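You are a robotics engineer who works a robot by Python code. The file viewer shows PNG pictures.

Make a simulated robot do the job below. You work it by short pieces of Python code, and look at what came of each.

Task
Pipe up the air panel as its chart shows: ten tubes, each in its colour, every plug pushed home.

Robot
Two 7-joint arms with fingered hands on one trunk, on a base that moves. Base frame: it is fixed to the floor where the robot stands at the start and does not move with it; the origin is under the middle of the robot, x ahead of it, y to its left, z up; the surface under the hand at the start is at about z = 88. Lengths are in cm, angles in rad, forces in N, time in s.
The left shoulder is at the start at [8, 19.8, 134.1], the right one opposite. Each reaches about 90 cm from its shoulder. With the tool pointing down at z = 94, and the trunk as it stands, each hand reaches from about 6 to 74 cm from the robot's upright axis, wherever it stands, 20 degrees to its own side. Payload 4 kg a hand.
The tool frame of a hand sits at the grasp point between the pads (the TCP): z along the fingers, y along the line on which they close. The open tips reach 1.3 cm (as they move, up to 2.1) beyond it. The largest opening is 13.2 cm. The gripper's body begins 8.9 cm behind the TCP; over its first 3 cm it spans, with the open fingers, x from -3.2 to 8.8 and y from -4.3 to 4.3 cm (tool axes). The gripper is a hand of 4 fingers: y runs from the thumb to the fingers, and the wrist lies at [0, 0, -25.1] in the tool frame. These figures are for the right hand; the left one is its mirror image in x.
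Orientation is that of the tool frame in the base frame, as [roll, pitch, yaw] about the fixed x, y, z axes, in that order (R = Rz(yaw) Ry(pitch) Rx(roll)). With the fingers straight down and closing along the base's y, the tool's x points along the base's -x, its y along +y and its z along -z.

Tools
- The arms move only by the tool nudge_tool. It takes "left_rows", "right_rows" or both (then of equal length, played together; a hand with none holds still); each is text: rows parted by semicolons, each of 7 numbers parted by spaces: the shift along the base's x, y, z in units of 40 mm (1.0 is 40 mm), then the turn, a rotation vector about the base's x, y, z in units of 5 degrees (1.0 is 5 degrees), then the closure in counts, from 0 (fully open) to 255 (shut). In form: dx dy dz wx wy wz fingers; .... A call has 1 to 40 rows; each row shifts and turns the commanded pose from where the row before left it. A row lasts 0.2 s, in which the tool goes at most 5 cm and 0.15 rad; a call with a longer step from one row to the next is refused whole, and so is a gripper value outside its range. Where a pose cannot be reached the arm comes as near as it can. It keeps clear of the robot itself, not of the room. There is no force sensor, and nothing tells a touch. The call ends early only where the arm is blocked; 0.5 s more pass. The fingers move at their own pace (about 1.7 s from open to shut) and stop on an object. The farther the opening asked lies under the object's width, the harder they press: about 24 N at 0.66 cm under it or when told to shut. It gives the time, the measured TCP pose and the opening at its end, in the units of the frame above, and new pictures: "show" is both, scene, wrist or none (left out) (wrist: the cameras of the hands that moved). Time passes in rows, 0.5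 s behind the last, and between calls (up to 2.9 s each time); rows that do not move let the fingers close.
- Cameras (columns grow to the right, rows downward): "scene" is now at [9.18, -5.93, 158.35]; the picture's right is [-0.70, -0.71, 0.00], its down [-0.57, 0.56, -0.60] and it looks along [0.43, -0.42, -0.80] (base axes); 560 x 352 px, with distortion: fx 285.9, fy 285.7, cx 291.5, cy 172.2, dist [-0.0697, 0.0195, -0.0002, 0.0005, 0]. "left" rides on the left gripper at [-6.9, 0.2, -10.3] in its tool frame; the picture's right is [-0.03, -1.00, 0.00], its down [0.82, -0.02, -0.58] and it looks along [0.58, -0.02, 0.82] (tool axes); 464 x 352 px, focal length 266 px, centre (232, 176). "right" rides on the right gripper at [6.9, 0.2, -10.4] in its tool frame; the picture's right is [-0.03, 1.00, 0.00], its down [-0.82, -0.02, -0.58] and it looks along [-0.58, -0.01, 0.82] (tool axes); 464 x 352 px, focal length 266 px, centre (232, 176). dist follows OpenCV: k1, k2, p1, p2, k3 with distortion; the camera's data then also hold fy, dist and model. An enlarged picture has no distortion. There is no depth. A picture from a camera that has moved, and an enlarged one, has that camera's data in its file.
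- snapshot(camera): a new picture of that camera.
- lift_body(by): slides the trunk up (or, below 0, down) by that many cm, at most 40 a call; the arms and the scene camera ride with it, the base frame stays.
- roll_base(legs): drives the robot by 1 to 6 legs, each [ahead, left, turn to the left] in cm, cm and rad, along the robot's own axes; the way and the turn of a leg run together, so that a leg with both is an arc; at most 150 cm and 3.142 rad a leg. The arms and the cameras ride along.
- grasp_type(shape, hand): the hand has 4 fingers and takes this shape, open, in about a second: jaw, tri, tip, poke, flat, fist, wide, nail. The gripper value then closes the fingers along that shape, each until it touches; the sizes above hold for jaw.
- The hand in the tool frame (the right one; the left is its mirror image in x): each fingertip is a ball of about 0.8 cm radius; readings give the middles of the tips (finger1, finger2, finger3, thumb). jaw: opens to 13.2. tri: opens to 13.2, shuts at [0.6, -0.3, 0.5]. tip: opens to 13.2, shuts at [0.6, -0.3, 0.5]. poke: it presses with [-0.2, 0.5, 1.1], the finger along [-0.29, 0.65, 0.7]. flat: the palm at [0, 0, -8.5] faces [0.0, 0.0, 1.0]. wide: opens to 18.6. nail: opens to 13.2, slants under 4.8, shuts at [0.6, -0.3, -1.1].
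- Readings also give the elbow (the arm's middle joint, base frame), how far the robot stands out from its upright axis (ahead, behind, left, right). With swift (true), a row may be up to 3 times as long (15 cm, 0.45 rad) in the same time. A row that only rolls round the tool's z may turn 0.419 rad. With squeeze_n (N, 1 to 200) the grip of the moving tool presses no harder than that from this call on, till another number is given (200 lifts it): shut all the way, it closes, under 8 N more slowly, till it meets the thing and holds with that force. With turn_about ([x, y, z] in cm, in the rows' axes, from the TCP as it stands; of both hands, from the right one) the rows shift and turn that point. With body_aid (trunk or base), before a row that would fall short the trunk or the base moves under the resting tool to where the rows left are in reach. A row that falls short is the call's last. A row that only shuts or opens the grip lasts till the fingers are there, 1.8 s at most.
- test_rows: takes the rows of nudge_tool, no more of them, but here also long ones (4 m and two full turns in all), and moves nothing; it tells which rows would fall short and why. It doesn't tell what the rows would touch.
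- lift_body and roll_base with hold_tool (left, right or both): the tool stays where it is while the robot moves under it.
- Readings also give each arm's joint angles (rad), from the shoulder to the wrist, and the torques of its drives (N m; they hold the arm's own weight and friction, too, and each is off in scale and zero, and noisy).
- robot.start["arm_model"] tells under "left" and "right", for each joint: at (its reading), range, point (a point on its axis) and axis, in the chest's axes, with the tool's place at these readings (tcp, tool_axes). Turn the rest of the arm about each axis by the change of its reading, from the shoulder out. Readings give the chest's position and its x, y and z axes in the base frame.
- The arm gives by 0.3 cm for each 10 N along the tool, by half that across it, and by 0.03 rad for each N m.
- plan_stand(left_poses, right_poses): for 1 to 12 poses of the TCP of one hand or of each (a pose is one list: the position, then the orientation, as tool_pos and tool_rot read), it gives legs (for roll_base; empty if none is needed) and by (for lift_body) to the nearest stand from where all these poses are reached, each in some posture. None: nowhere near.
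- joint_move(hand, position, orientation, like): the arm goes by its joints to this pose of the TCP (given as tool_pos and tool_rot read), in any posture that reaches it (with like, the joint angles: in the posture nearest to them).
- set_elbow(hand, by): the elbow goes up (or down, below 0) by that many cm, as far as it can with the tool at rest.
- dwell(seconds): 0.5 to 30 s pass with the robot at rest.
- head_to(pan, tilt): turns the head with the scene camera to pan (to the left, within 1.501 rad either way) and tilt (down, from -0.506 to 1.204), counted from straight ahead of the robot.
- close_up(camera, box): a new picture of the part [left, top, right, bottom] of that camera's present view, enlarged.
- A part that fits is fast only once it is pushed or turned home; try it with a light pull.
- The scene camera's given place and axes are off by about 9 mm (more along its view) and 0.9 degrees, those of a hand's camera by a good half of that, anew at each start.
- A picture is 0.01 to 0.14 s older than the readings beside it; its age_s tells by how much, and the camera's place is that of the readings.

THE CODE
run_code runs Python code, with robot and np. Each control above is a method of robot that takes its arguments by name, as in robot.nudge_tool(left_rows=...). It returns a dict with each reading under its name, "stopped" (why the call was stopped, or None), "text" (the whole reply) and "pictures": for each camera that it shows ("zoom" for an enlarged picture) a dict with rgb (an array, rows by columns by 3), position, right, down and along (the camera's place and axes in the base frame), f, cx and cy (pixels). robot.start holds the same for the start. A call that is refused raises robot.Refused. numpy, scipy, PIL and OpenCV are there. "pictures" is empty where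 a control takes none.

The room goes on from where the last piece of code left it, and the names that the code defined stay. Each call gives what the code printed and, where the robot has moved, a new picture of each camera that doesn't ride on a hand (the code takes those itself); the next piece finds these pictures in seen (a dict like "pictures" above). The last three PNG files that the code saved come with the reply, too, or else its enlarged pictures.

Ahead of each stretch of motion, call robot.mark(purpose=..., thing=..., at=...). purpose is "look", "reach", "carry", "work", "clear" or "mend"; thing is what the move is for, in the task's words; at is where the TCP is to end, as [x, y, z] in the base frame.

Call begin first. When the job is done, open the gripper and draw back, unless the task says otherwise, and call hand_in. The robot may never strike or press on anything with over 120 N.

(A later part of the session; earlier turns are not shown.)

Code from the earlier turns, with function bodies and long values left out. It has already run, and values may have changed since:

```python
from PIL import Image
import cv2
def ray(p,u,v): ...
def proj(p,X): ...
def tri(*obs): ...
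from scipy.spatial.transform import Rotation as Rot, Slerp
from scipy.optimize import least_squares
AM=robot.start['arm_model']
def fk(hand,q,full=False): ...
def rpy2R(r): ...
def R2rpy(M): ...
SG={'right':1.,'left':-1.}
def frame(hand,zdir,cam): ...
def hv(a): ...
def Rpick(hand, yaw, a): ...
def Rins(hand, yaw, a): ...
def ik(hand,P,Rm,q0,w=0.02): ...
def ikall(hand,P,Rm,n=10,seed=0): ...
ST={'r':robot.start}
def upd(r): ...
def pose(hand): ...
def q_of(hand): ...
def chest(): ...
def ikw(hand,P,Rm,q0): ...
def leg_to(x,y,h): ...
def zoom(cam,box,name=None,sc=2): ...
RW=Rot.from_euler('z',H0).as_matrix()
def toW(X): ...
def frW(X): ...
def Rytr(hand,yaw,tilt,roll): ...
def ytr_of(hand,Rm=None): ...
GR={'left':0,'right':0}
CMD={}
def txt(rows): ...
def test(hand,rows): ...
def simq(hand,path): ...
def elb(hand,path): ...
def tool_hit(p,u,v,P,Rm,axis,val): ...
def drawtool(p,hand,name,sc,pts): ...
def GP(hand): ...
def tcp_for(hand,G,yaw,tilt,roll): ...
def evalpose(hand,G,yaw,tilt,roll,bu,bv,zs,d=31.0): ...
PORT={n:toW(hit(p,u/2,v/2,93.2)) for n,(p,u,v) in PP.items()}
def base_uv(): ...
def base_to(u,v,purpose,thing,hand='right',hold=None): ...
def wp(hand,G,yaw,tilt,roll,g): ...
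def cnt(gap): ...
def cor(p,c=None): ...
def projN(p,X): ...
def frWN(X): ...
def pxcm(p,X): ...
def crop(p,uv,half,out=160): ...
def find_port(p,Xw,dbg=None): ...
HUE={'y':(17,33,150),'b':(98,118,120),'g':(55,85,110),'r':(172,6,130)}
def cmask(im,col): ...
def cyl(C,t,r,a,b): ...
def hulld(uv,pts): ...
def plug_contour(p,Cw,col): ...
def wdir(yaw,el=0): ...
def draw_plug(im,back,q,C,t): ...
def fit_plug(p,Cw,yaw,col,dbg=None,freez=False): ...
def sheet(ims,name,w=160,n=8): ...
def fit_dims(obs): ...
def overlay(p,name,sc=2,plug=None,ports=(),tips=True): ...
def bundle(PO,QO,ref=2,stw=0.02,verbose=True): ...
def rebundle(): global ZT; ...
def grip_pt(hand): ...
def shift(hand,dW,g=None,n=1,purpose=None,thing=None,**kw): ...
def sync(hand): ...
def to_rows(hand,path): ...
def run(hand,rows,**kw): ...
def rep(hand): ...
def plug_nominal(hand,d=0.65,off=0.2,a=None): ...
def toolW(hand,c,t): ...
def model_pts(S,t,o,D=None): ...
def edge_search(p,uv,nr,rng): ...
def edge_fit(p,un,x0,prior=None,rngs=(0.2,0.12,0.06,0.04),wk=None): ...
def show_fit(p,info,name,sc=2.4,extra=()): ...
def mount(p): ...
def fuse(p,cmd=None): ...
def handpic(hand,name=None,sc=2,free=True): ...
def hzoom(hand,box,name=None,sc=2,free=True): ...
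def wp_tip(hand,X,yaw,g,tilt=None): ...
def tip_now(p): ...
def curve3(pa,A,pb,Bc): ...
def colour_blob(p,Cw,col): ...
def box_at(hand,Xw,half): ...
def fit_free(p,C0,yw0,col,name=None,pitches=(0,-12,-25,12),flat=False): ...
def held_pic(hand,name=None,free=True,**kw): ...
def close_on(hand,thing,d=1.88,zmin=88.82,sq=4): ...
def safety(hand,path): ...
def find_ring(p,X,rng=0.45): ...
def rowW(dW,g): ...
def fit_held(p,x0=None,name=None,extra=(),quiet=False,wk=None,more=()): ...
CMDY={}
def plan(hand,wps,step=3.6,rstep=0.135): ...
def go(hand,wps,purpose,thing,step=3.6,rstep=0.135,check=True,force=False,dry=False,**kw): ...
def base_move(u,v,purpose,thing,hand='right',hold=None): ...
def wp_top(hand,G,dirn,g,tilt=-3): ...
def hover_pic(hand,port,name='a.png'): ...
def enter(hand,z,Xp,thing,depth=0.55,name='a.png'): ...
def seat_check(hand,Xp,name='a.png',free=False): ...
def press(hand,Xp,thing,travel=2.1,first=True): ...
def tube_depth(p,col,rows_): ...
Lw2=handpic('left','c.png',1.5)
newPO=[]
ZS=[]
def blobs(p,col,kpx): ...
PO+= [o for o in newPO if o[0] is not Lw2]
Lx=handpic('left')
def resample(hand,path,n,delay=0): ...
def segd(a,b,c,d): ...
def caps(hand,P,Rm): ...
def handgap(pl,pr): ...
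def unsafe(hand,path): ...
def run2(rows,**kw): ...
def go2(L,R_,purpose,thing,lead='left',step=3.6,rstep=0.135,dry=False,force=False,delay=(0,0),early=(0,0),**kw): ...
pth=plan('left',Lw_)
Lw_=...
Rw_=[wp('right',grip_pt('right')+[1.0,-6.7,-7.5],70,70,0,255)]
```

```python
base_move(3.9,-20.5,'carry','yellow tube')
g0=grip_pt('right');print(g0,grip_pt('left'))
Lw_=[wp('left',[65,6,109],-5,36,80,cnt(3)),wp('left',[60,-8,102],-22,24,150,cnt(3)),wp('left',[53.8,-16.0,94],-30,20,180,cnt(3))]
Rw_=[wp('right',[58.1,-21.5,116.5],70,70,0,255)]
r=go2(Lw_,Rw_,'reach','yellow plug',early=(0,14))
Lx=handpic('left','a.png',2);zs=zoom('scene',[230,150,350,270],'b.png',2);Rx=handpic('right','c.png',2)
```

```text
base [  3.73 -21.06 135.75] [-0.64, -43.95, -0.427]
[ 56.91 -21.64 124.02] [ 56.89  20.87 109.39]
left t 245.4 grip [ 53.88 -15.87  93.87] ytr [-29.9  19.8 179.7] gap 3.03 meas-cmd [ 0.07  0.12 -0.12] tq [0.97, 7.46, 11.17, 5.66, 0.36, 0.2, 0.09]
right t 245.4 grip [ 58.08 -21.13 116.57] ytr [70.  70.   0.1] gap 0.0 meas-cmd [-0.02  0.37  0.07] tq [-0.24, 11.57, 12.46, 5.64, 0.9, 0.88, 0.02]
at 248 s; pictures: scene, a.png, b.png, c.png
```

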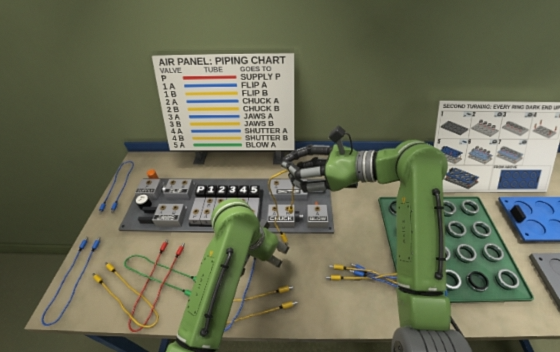

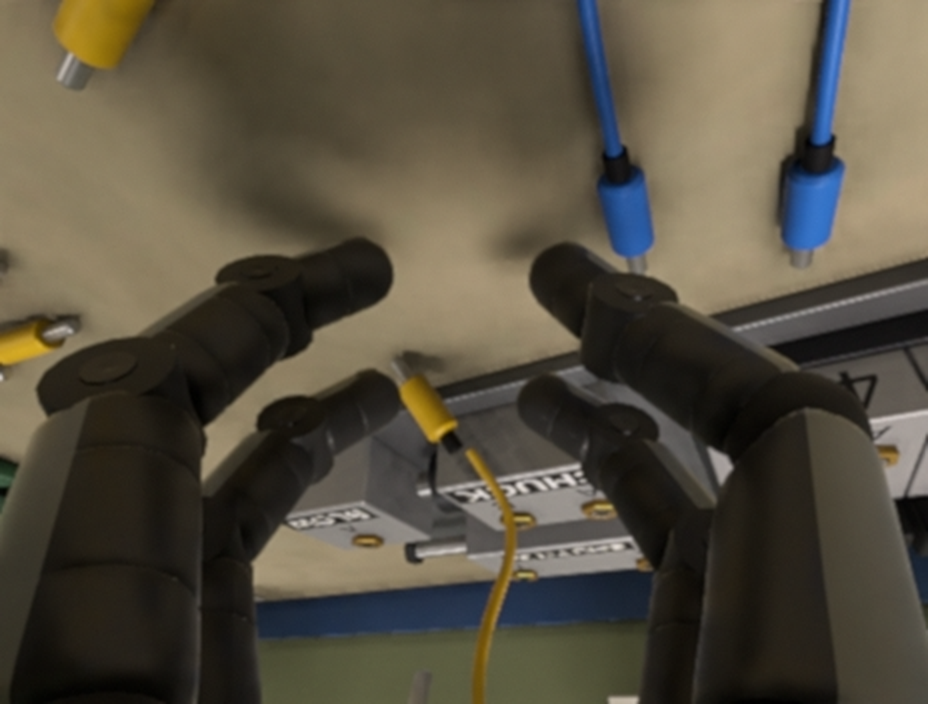

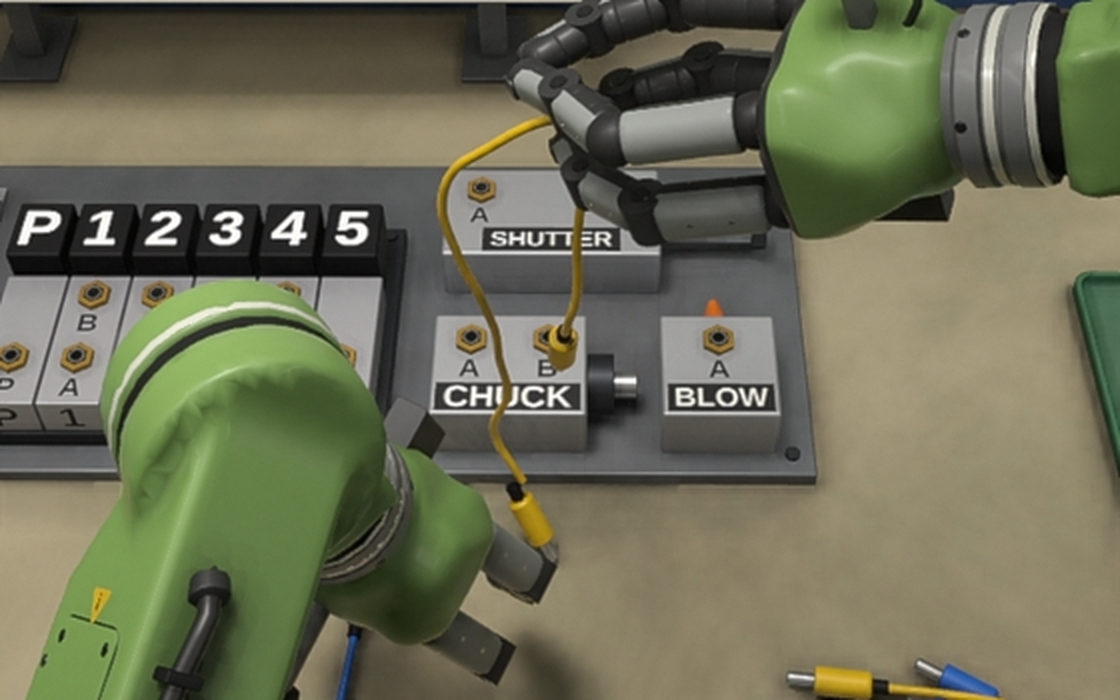

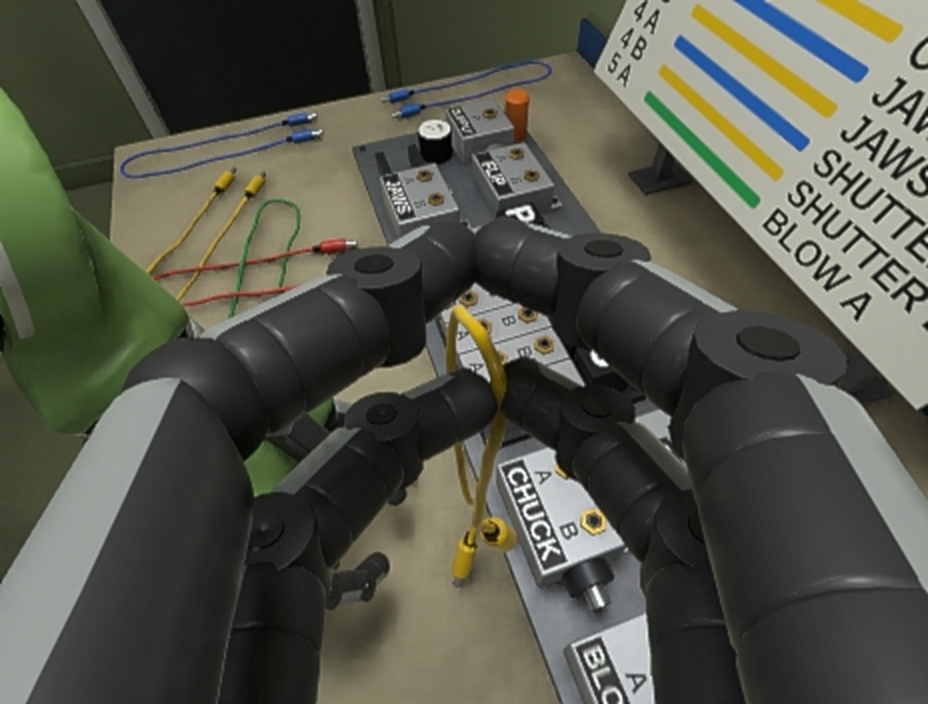

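```python
def sbox(Xw,half):
    q=cor(robot.snapshot(camera='scene')['pictures']['scene']);X=frW(Xw);uv=projN(q,X)[0];h=max(29.5,half*pxcm(q,X))
    c=np.clip(uv,[h*560/352,h],[560-h*560/352,352-h]);return [c[0]-h*560/352,c[1]-h,c[0]+h*560/352,c[1]+h]
def look(Xw,cams,half=3.5):
    return [zoom('scene',sbox(Xw,half)) if c=='scene' else hzoom(c,box_at(c,Xw,half)) for c in cams]
def near_blob(p,col,Xw):
    q=cor(p);X=frW(Xw);uv=projN(q,X)[0];k=pxcm(q,X);B_=[b for b in blobs(p,col,k) if b[1]>0.6*k*k]
    return min(B_,key=lambda b:np.linalg.norm(b[0]-uv))[0] if B_ else None
def tdir(x): v=np.array([x[0],x[1],-1.0]);return v/np.linalg.norm(v)
def sil_fit(pics,col,C0):
    """rough pose of a hanging or standing plug from its colour outline: body centre and axis (towards the tip)"""
    data=[]
    for p in pics:
        cen=near_blob(p,col,C0)
        if cen is None: continue
        q=cor(p);k=pxcm(q,frW(C0));im=np.asarray(p['rgb']).astype(np.uint8);m=cv2.morphologyEx(cmask(im,col),cv2.MORPH_CLOSE,np.ones((3,3),np.uint8));kk=int(0.7*k)|1
        core=cv2.morphologyEx(m,cv2.MORPH_OPEN,cv2.getStructuringElement(cv2.MORPH_ELLIPSE,(kk,kk)));n,lab=cv2.connectedComponents(core)
        i=lab[int(cen[1]),int(cen[0])];k2=int(0.3*k)|1;m=m&cv2.dilate((lab==i).astype(np.uint8),cv2.getStructuringElement(cv2.MORPH_ELLIPSE,(k2,k2)))
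        cs=max(cv2.findContours(m,cv2.RETR_EXTERNAL,cv2.CHAIN_APPROX_NONE)[0],key=len)[:,0];data.append((q,cen,cs[::max(1,len(cs)//60)]+0.5,k))
    if len(data)>1: C0=toW(tri(*[(q,*c) for q,c,_,_ in data])[0])
    else: o,d=ray(data[0][0],*data[0][1]);C0=toW(o+d*np.linalg.norm(frW(C0)-o))
    def f(x): return np.concatenate([hulld(projN(q,frWN(cyl(x[:3],tdir(x[3:]),0.63,-1.27,1.27))),cs)/k for q,_,cs,k in data]+[x[3:]*0.02])
    best=min((least_squares(f,np.r_[C0,a,b],loss='cauchy',f_scale=0.05,x_scale=0.1,max_nfev=30) for a,b in ((0.3,0.05),(-0.3,0.05),(0.05,0.3),(0.05,-0.3))),key=lambda s:s.cost)
    return best.x[:3],tdir(best.x[3:])
def fit_multi(pics,col,C0,name=None,wk=None):
    C,t=sil_fit(pics,col,np.array(C0,float));x=np.r_[C+1.3*t,t[:2]/-t[2]];qs=[cor(p) for p in pics]
    for rg in (0.16,0.08,0.05):
        T=[]
        for p,q in zip(pics,qs):
            S,t=frW(x[:3]),RW@tdir(x[3:]);k=pxcm(q,S);P,N,K=model_pts(S,t,q['position']);uv=projN(q,P);tg=projN(q,P+0.01*N)-uv;tg/=np.linalg.norm(tg,axis=1)[:,None]
            nr=np.stack([tg[:,1],-tg[:,0]],1);off,w=edge_search(p,uv,nr,max(2.0,rg*k));T.append((uv+off[:,None]*nr,nr,w*(1 if wk is None else np.array(wk)[K]),k))
        def f(y):
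            out=[]
            for i,(q,(tar,nr,w,k)) in enumerate(zip(qs,T)):
                e=y[5+3*i:8+3*i];P,_,_=model_pts(frW(y[:3])+e,RW@tdir(y[3:5]),q['position']);out+=[((projN(q,P)-tar)*nr).sum(1)/k*w/0.015,e/(0.02 if i==0 else 0.12)]
            return np.concatenate(out)
        s_=least_squares(f,np.r_[x,np.zeros(3*len(pics))] if rg==0.16 else y,loss='cauchy',f_scale=max(1,rg*15),x_scale=0.05);y=s_.x;x=y[:5]
        if rg==0.16 and len(pics)>1:
            for i in range(1,len(pics)): qs[i]=dict(qs[i]);qs[i]['position']=qs[i]['position']-y[5+3*i:8+3*i]
            sh=y[5:].copy();y[8:]=0
    S,t=x[:3],tdir(x[3:]);print('shoulder',S,'axis',t,'tip',S+1.28*t,'lean %.0f'%np.degrees(np.arccos(-t[2])),'cam shifts',sh if len(pics)>1 else '')
    if name:
        ims=[]
        for p,q in zip(pics,qs):
            k=pxcm(q,frW(S));c=projN(q,frW(S-1.1*t))[0];im,back=crop(p,c,3*k,400);uv=(projN(q,model_pts(frW(S),RW@t,q['position'])[0])-(c-3*k))*400/(6*k)
            for a in uv: cv2.circle(im,(int(a[0]*16-8),int(a[1]*16-8)),20,(255,0,255),-1,cv2.LINE_AA,4)
            ims.append(im)
        Image.fromarray(np.hstack(ims)).save(name)
    return S,t
p1=look([58,-19,90.5],['left','right','scene']);upd(robot.dwell(seconds=0.5));p2=look([58,-19,90.5],['left','right','scene'])
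fit_multi(p1,'y',[58,-19,90.5],'a.png');fit_multi(p2,'y',[58,-19,90.5],'b.png')
```

```text
shoulder [ 58.56 -18.58  89.27] axis [-0.4  -0.37 -0.84] tip [ 58.04 -19.04  88.2 ] lean 33 cam shifts [ 0.   -0.    0.   -0.04 -0.   -0.04  0.03  0.02 -0.05]
shoulder [ 57.97 -18.72  89.22] axis [-0.58 -0.31 -0.76] tip [ 57.23 -19.12  88.25] lean 41 cam shifts [ 0.01  0.   -0.01 -0.24 -0.09  1.16 -0.07  0.03  0.31]
at 255 s; pictures: scene, a.png, b.png
```

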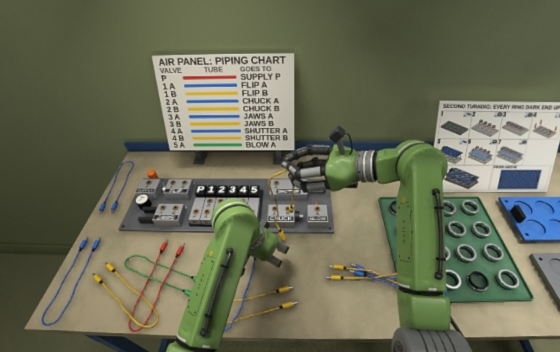

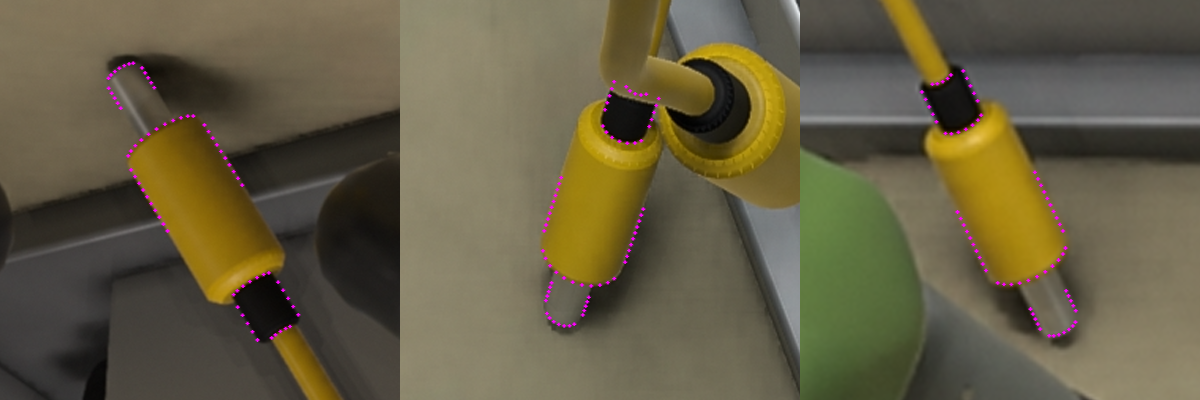

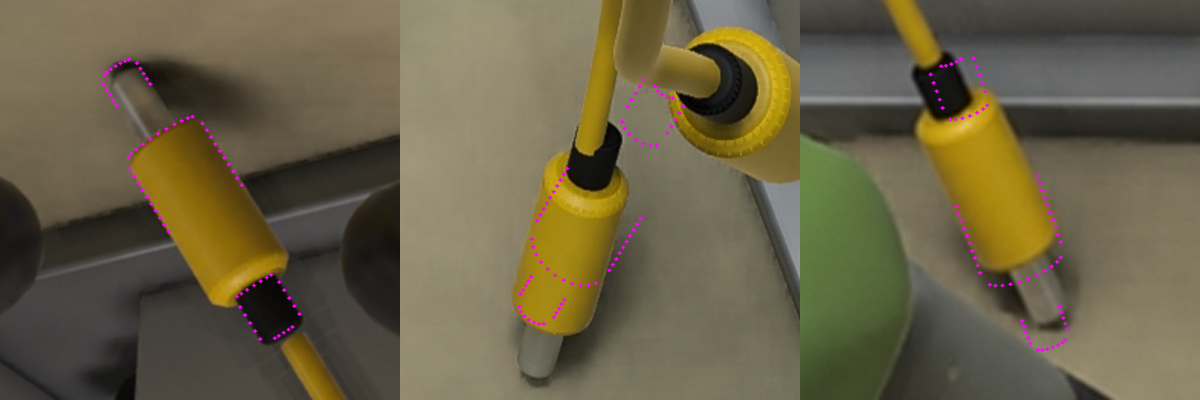

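```python
fit_multi([p2[0],p2[2]],'y',[58,-19,90.5])
ser=[]
for i in range(4):
    ser.append(look([58,-19,90.5],['left','scene']))
    if i<3: upd(robot.dwell(seconds=0.5))
for p in ser: fit_multi(p,'y',[58,-19,90.5],'a.png')
zr=hzoom('right',[200,140,290,230],'b.png',2);print(ST['r']['right_fingertips'])
```

```text
shoulder [ 58.13 -18.74  89.22] axis [-0.42 -0.37 -0.83] tip [ 57.6  -19.21  88.16] lean 34 cam shifts [-0.    0.    0.    1.22 -0.49 -2.07]
shoulder [ 58.43 -18.6   89.29] axis [-0.41 -0.37 -0.83] tip [ 57.9  -19.07  88.23] lean 33 cam shifts [-0.    0.    0.    0.   -0.04 -0.04]
shoulder [ 57.66 -18.87  89.29] axis [-0.38 -0.4  -0.83] tip [ 57.17 -19.38  88.23] lean 34 cam shifts [ 0.    0.    0.   -0.03 -0.19 -0.21]
shoulder [ 57.61 -18.86  90.3 ] axis [-0.52 -0.37 -0.77] tip [ 56.94 -19.33  89.32] lean 40 cam shifts [-0.   -0.    0.    0.04  0.2  -0.26]
shoulder [ 58.26 -18.71  89.27] axis [-0.41 -0.37 -0.83] tip [ 57.73 -19.18  88.2 ] lean 34 cam shifts [-0.    0.    0.    0.29 -0.14 -0.47]
[[1.82, 0.74, 0.63], [-1.84, 1.13, 0.81], [-1.71, -0.17, 0.25], [1.9, -0.6, 0.49]]
at 262 s; pictures: scene, a.png, b.png
```

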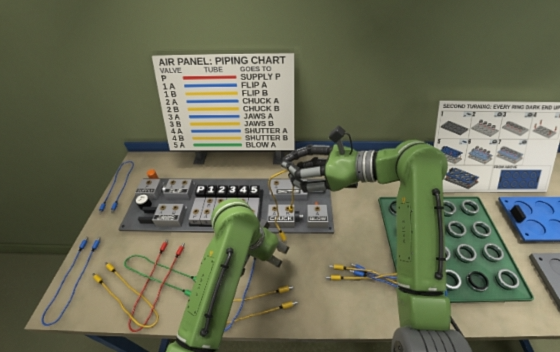

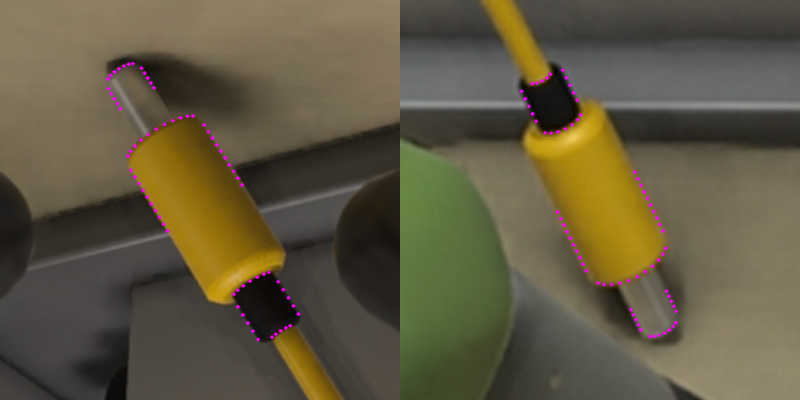

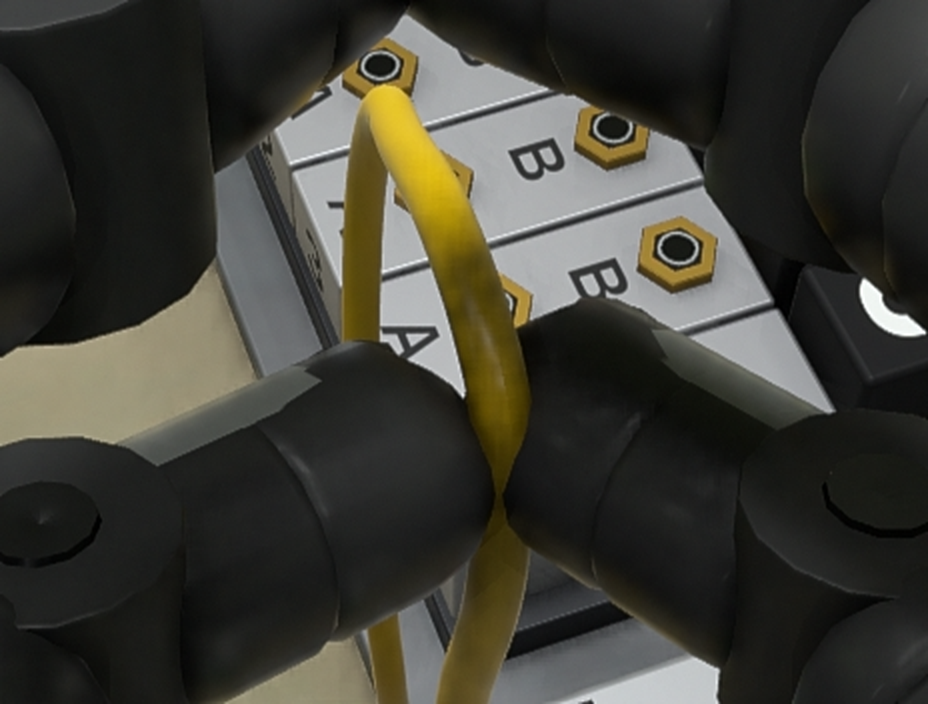

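```python
for a,b in ZS[2:]: fit_multi([b,a],'y',[59.2,-14.4,108],'a.png')
ps=look([60.2,-21,100.6],['right','scene']);fit_multi(ps,'y',[60.2,-21,100.6],'b.png')
Lx=handpic('left','c.png',1.5)
```

```text
shoulder [ 56.17 -16.15 112.46] axis [ 0.62 -0.67 -0.41] tip [ 56.97 -17.   111.94] lean 66 cam shifts [-0.    0.   -0.    0.11 -0.05  0.07]
shoulder [ 56.49 -15.75 111.84] axis [ 0.59 -0.45 -0.68] tip [ 57.24 -16.32 110.97] lean 47 cam shifts [ 0.    0.    0.   -0.15 -0.01 -0.15]
shoulder [ 56.08 -15.9  111.97] axis [ 0.57 -0.47 -0.67] tip [ 56.8  -16.5  111.11] lean 48 cam shifts [ 0.    0.    0.   -0.05 -0.11 -0.  ]
shoulder [ 56.2  -16.01 112.25] axis [ 0.63 -0.63 -0.46] tip [ 57.   -16.82 111.66] lean 63 cam shifts [-0.    0.   -0.    0.08 -0.03  0.08]
shoulder [ 57.58 -21.61 103.75] axis [ 0.55 -0.18 -0.81] tip [ 58.29 -21.84 102.71] lean 36 cam shifts [ 0.   -0.    0.   -0.02  0.04 -0.  ]
at 262 s; pictures: a.png, b.png, c.png
```

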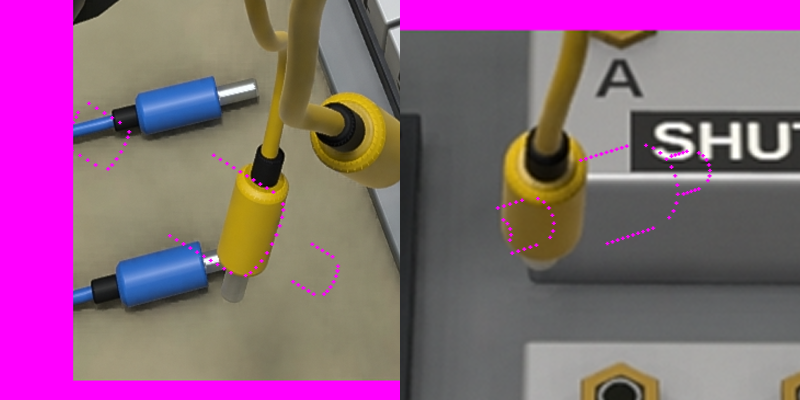

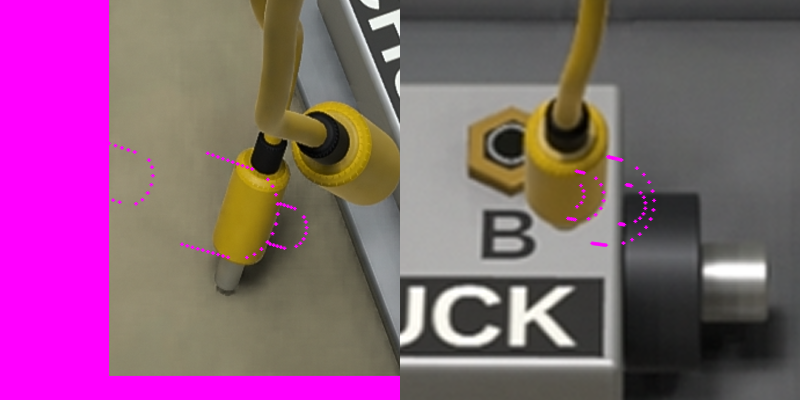

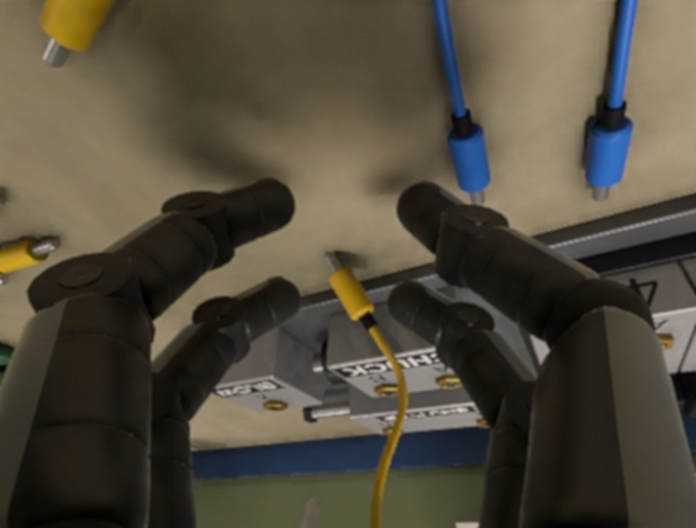

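```python
Rw_=[wp('right',[56,-32,114.5],74,70,0,255),wp('right',[54.8,-41.5,106.5],78,70,0,255),wp('right',[54.3,-46.5,97],80,70,0,255),wp('right',[54.3,-46.5,92.5],80,70,0,255)]
Lw_=[wp('left',[55,-6,101],-25,22,180,cnt(3))]
r=go2(Lw_,Rw_,'mend','yellow tube',lead='right',step=2.6,early=(8,0))
zs=zoom('scene',[250,190,400,300],'a.png',2);Rx=handpic('right','b.png',2)
```

```text
left t 265.8 grip [ 55.01  -5.98 100.86] ytr [-24.5  21.9 180.2] gap 3.03 meas-cmd [ 0.01  0.01 -0.14] tq [0.14, 7.39, 10.32, 4.86, 0.42, 0.23, 0.07]
right t 265.8 grip [ 54.37 -46.17  92.54] ytr [80.  70.   0.2] gap 0.0 meas-cmd [0.07 0.34 0.04] tq [0.24, 14.76, 11.5, 5.89, 0.85, 0.69, 0.07]
at 266 s; pictures: scene, a.png, b.png
```

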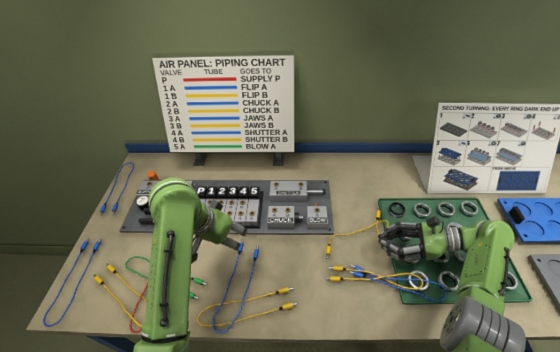

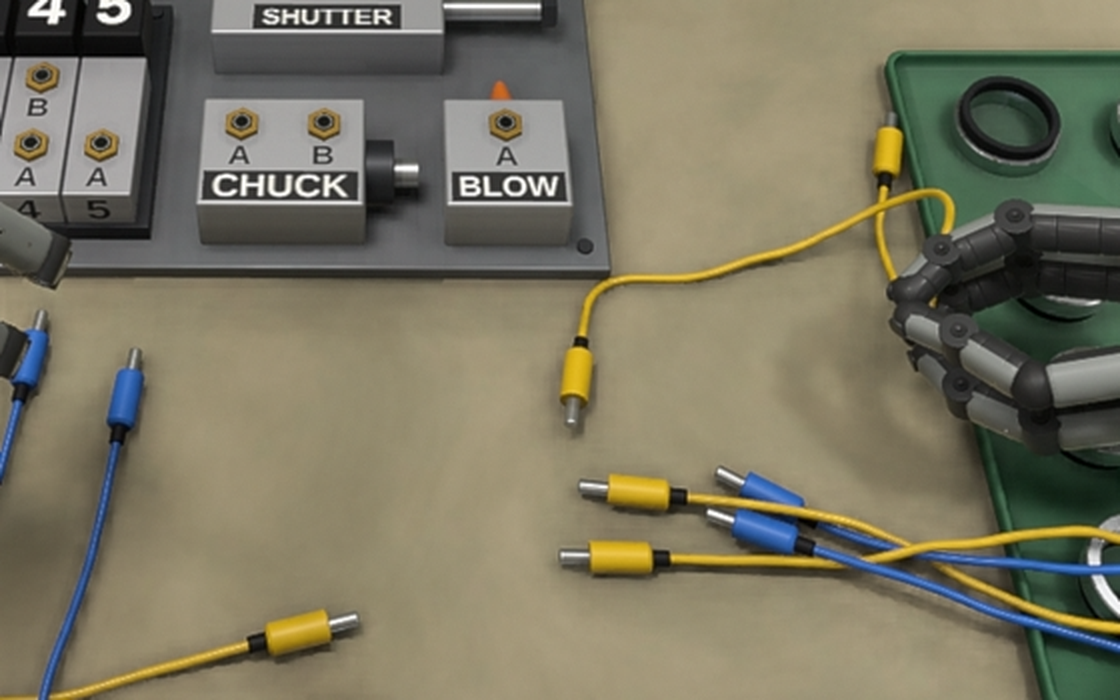

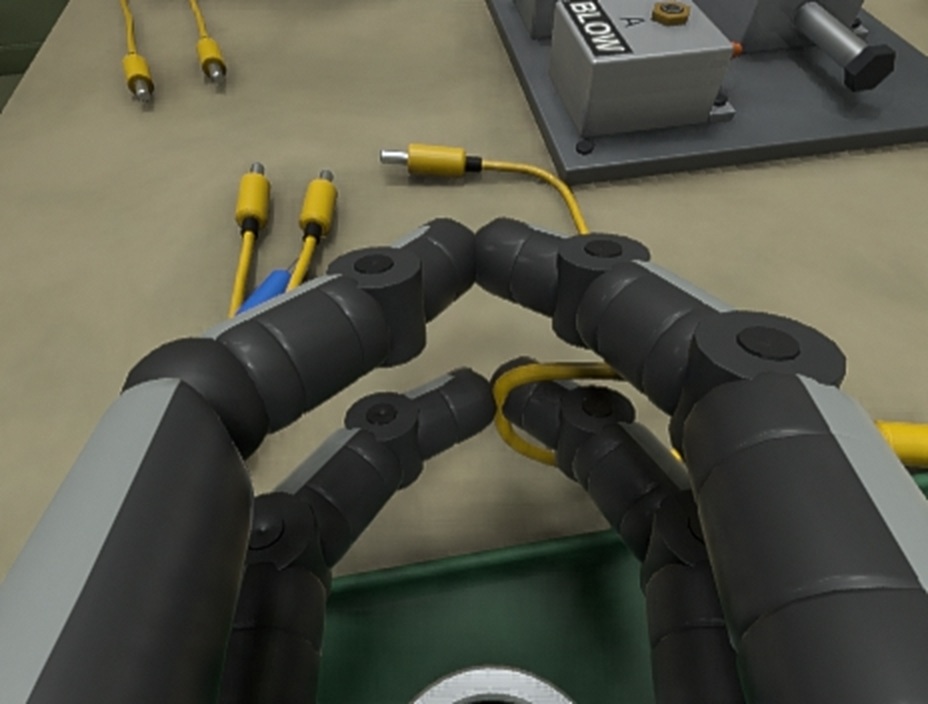

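```python
r=go('right',[wp('right',[57,-46,103],80,70,0,255),wp('right',[58,-43,108.5],80,70,0,255),wp('right',[57.5,-38.5,104],80,70,0,255),wp('right',[54.3,-37.5,93],80,70,0,255)],'mend','yellow tube',step=2.4)
zs=zoom('scene',[250,190,400,300],'a.png',2);Rx=handpic('right','b.png',1.5)
```

```text
right t 269.6 grip [ 54.49 -37.07  93.15] ytr [79.9 69.8  0.2] gap 0.0 meas-cmd [0.19 0.44 0.15] tq [-0.62, 12.6, 11.64, 5.23, 0.89, 0.61, 0.09]
at 270 s; pictures: scene, a.png, b.png
```

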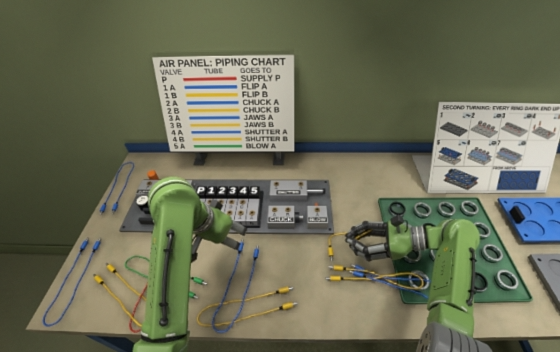

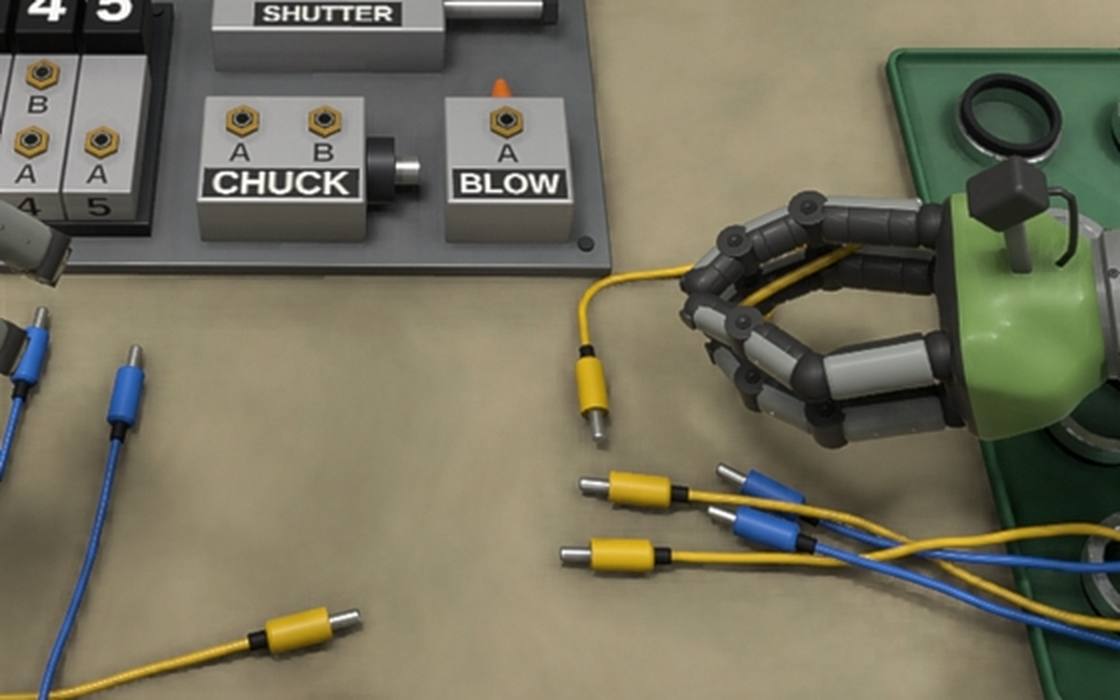

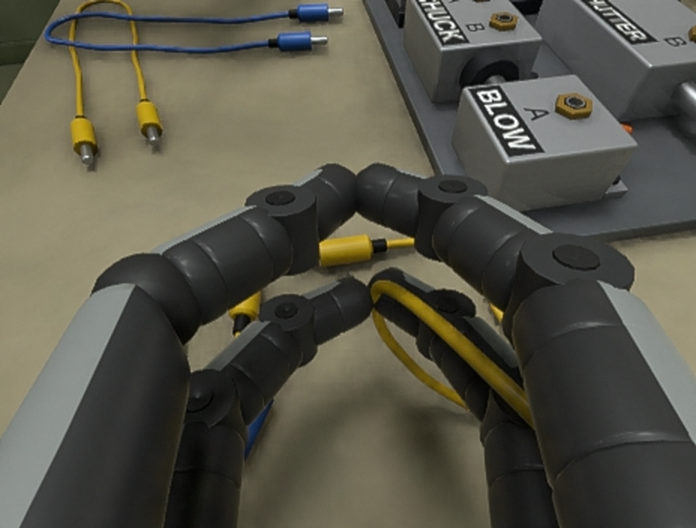

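```python
g=grip_pt('right');robot.mark(purpose='clear',thing='yellow tube',at=list(frW([53,-48,99]).round(1)))
run('right',[rowW([0,0,0],cnt(6))])
r=go('right',[wp('right',[53.8,-43,95],80,70,0,cnt(6)),wp('right',[52.5,-50,100],78,70,0,cnt(6))],'clear','yellow tube',step=2.4)
zs=zoom('scene',[280,190,400,290],'a.png',2);Rx=handpic('right','b.png',1.5)
```

```text
right t 273.1 grip [ 52.53 -49.54 100.13] ytr [77.9 70.1  0.1] gap 5.96 meas-cmd [0.03 0.46 0.13] tq [-0.08, 14.93, 12.26, 5.34, 0.93, 0.74, -0.01]
at 273 s; pictures: scene, a.png, b.png
```

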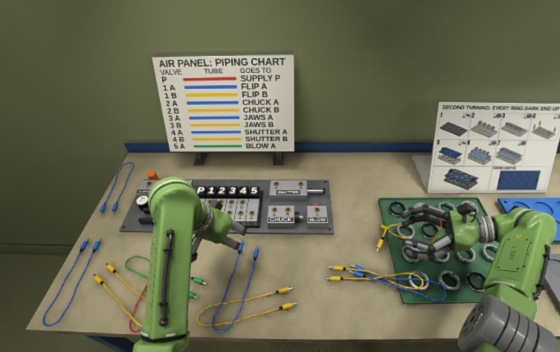

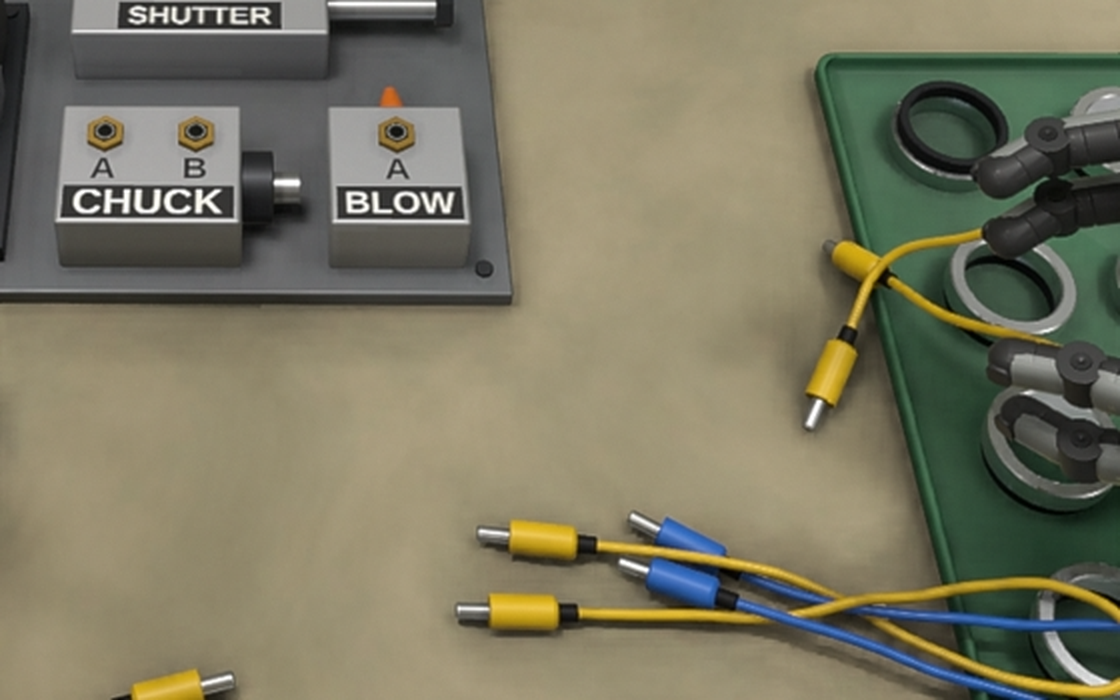

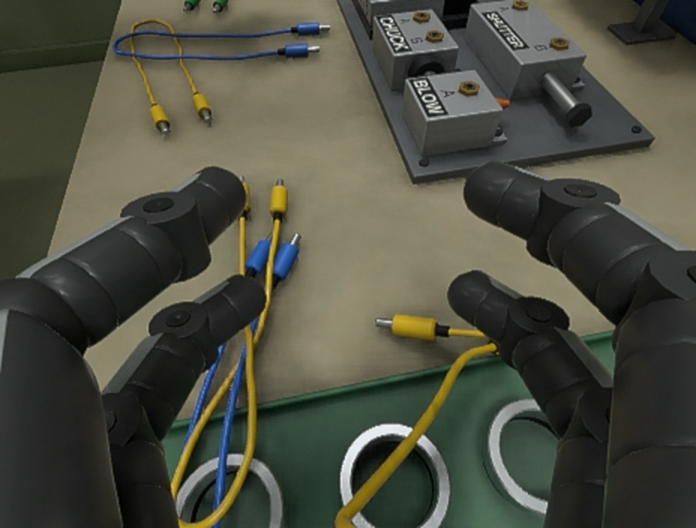

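```python
zs=zoom('scene',[370,190,490,275],'a.png',2.4);Rx=handpic('right','b.png',2.4)
```

```text
at 273 s; pictures: a.png, b.png
```

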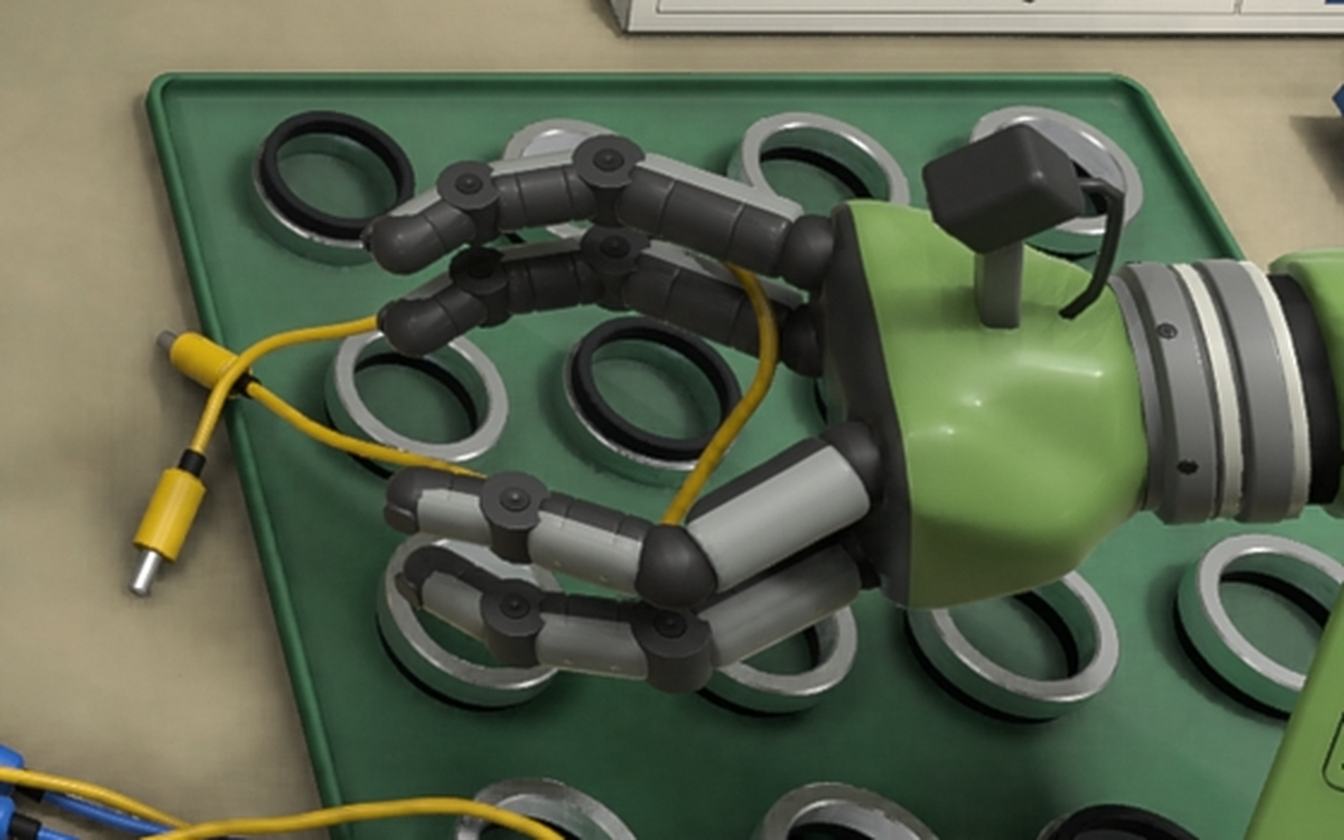

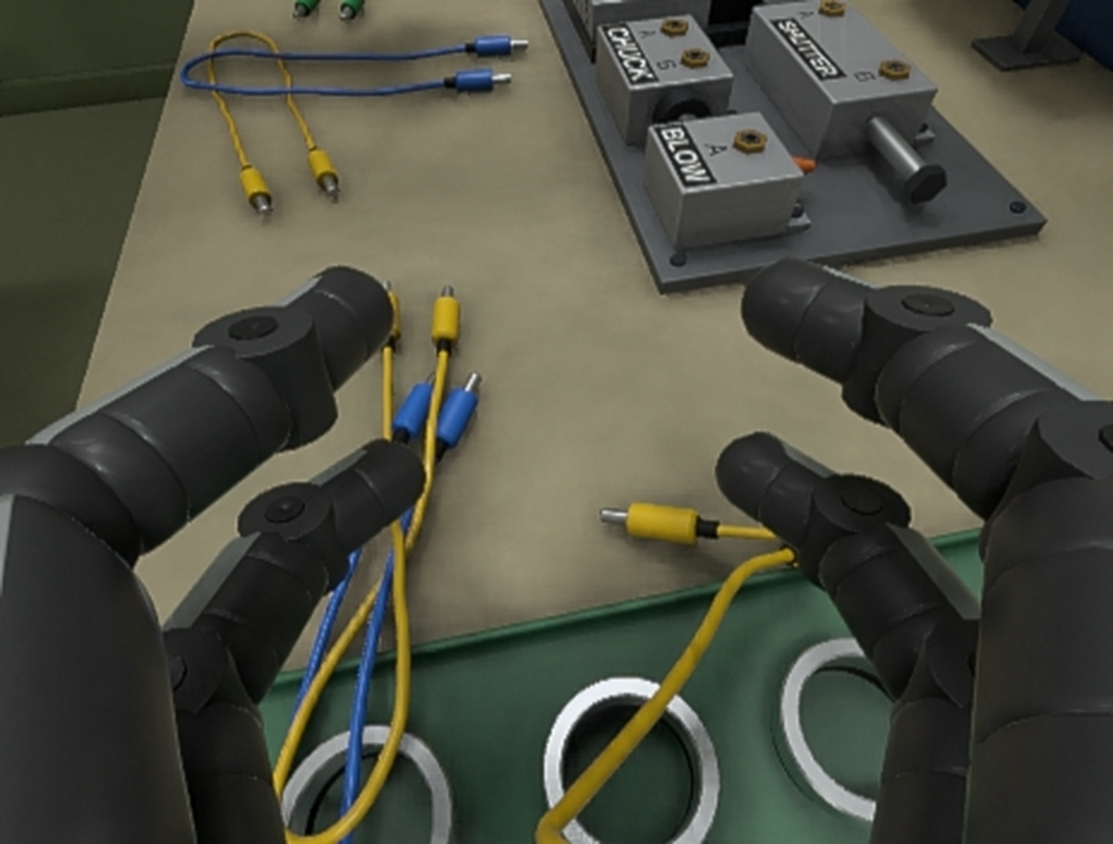

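```python
Rw_=[wp('right',[55,-42,110],72,78,0,cnt(6)),wp('right',[60,-35,121],55,78,0,cnt(6)),wp('right',[66,-21,123],30,78,0,cnt(6))]
r=go('right',Rw_,'mend','yellow tube',step=2.4,rstep=0.1)
zs=zoom('scene',[230,130,380,270],'a.png',2);Lx=handpic('left','b.png',1.5)
```

```text
right t 277.5 grip [ 65.97 -20.47 123.12] ytr [30.2 77.8 -0.1] gap 5.99 meas-cmd [-0.03  0.53  0.12] tq [-1.02, 8.8, 13.41, 6.72, 0.19, 0.94, 0.01]
at 279 s; pictures: scene, a.png, b.png
```

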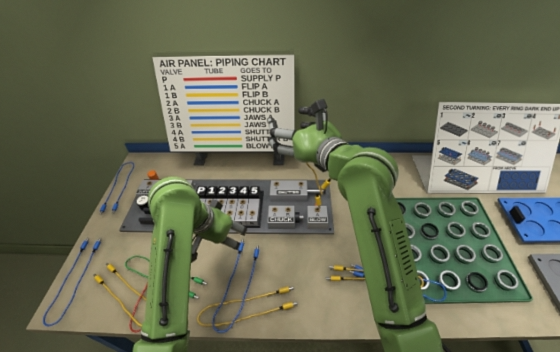

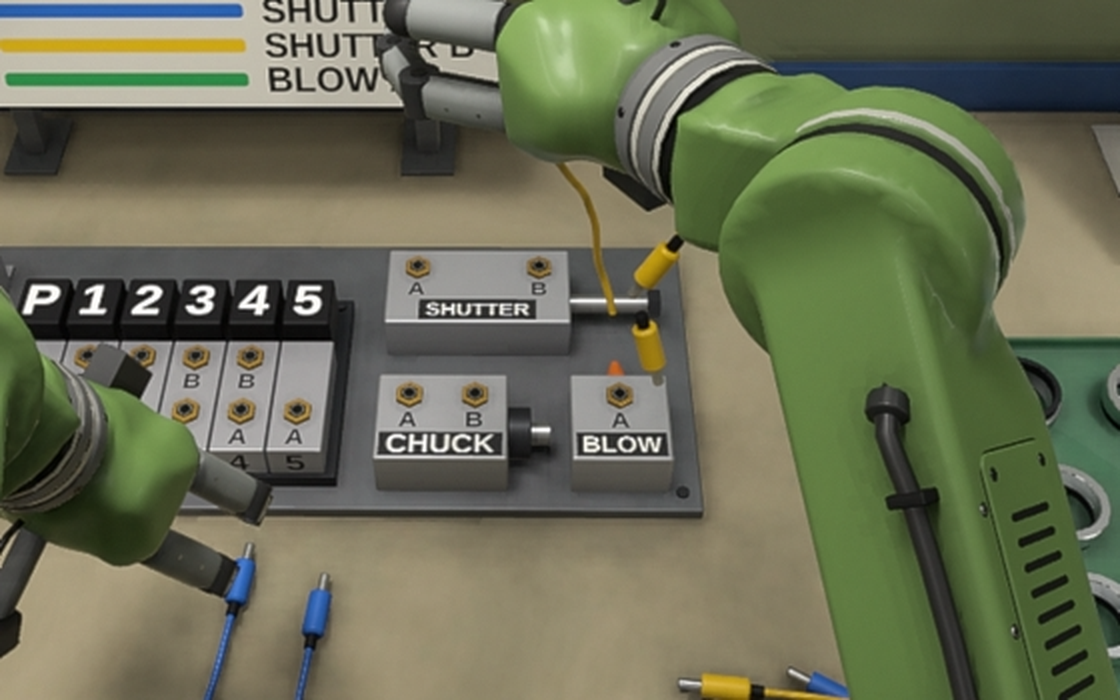

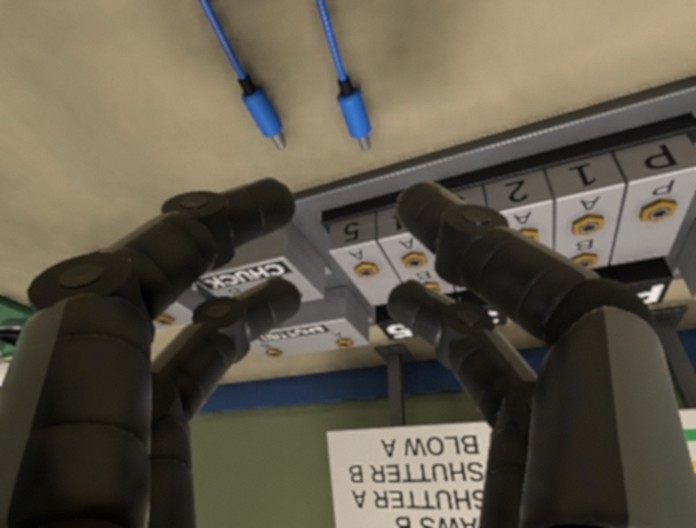

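```python
ims=[]
for i in range(8):
    a=zoom('scene',[285,150,365,220]);ims.append(cv2.resize(np.asarray(a['rgb']).astype(np.uint8),(400,250)))
    if i<7: upd(robot.dwell(seconds=0.5))
Image.fromarray(np.vstack([np.hstack(ims[:4]),np.hstack(ims[4:])])).save('a.png');Rx=handpic('right','b.png',1.5)
```

```text
at 294 s; pictures: scene, a.png, b.png
```

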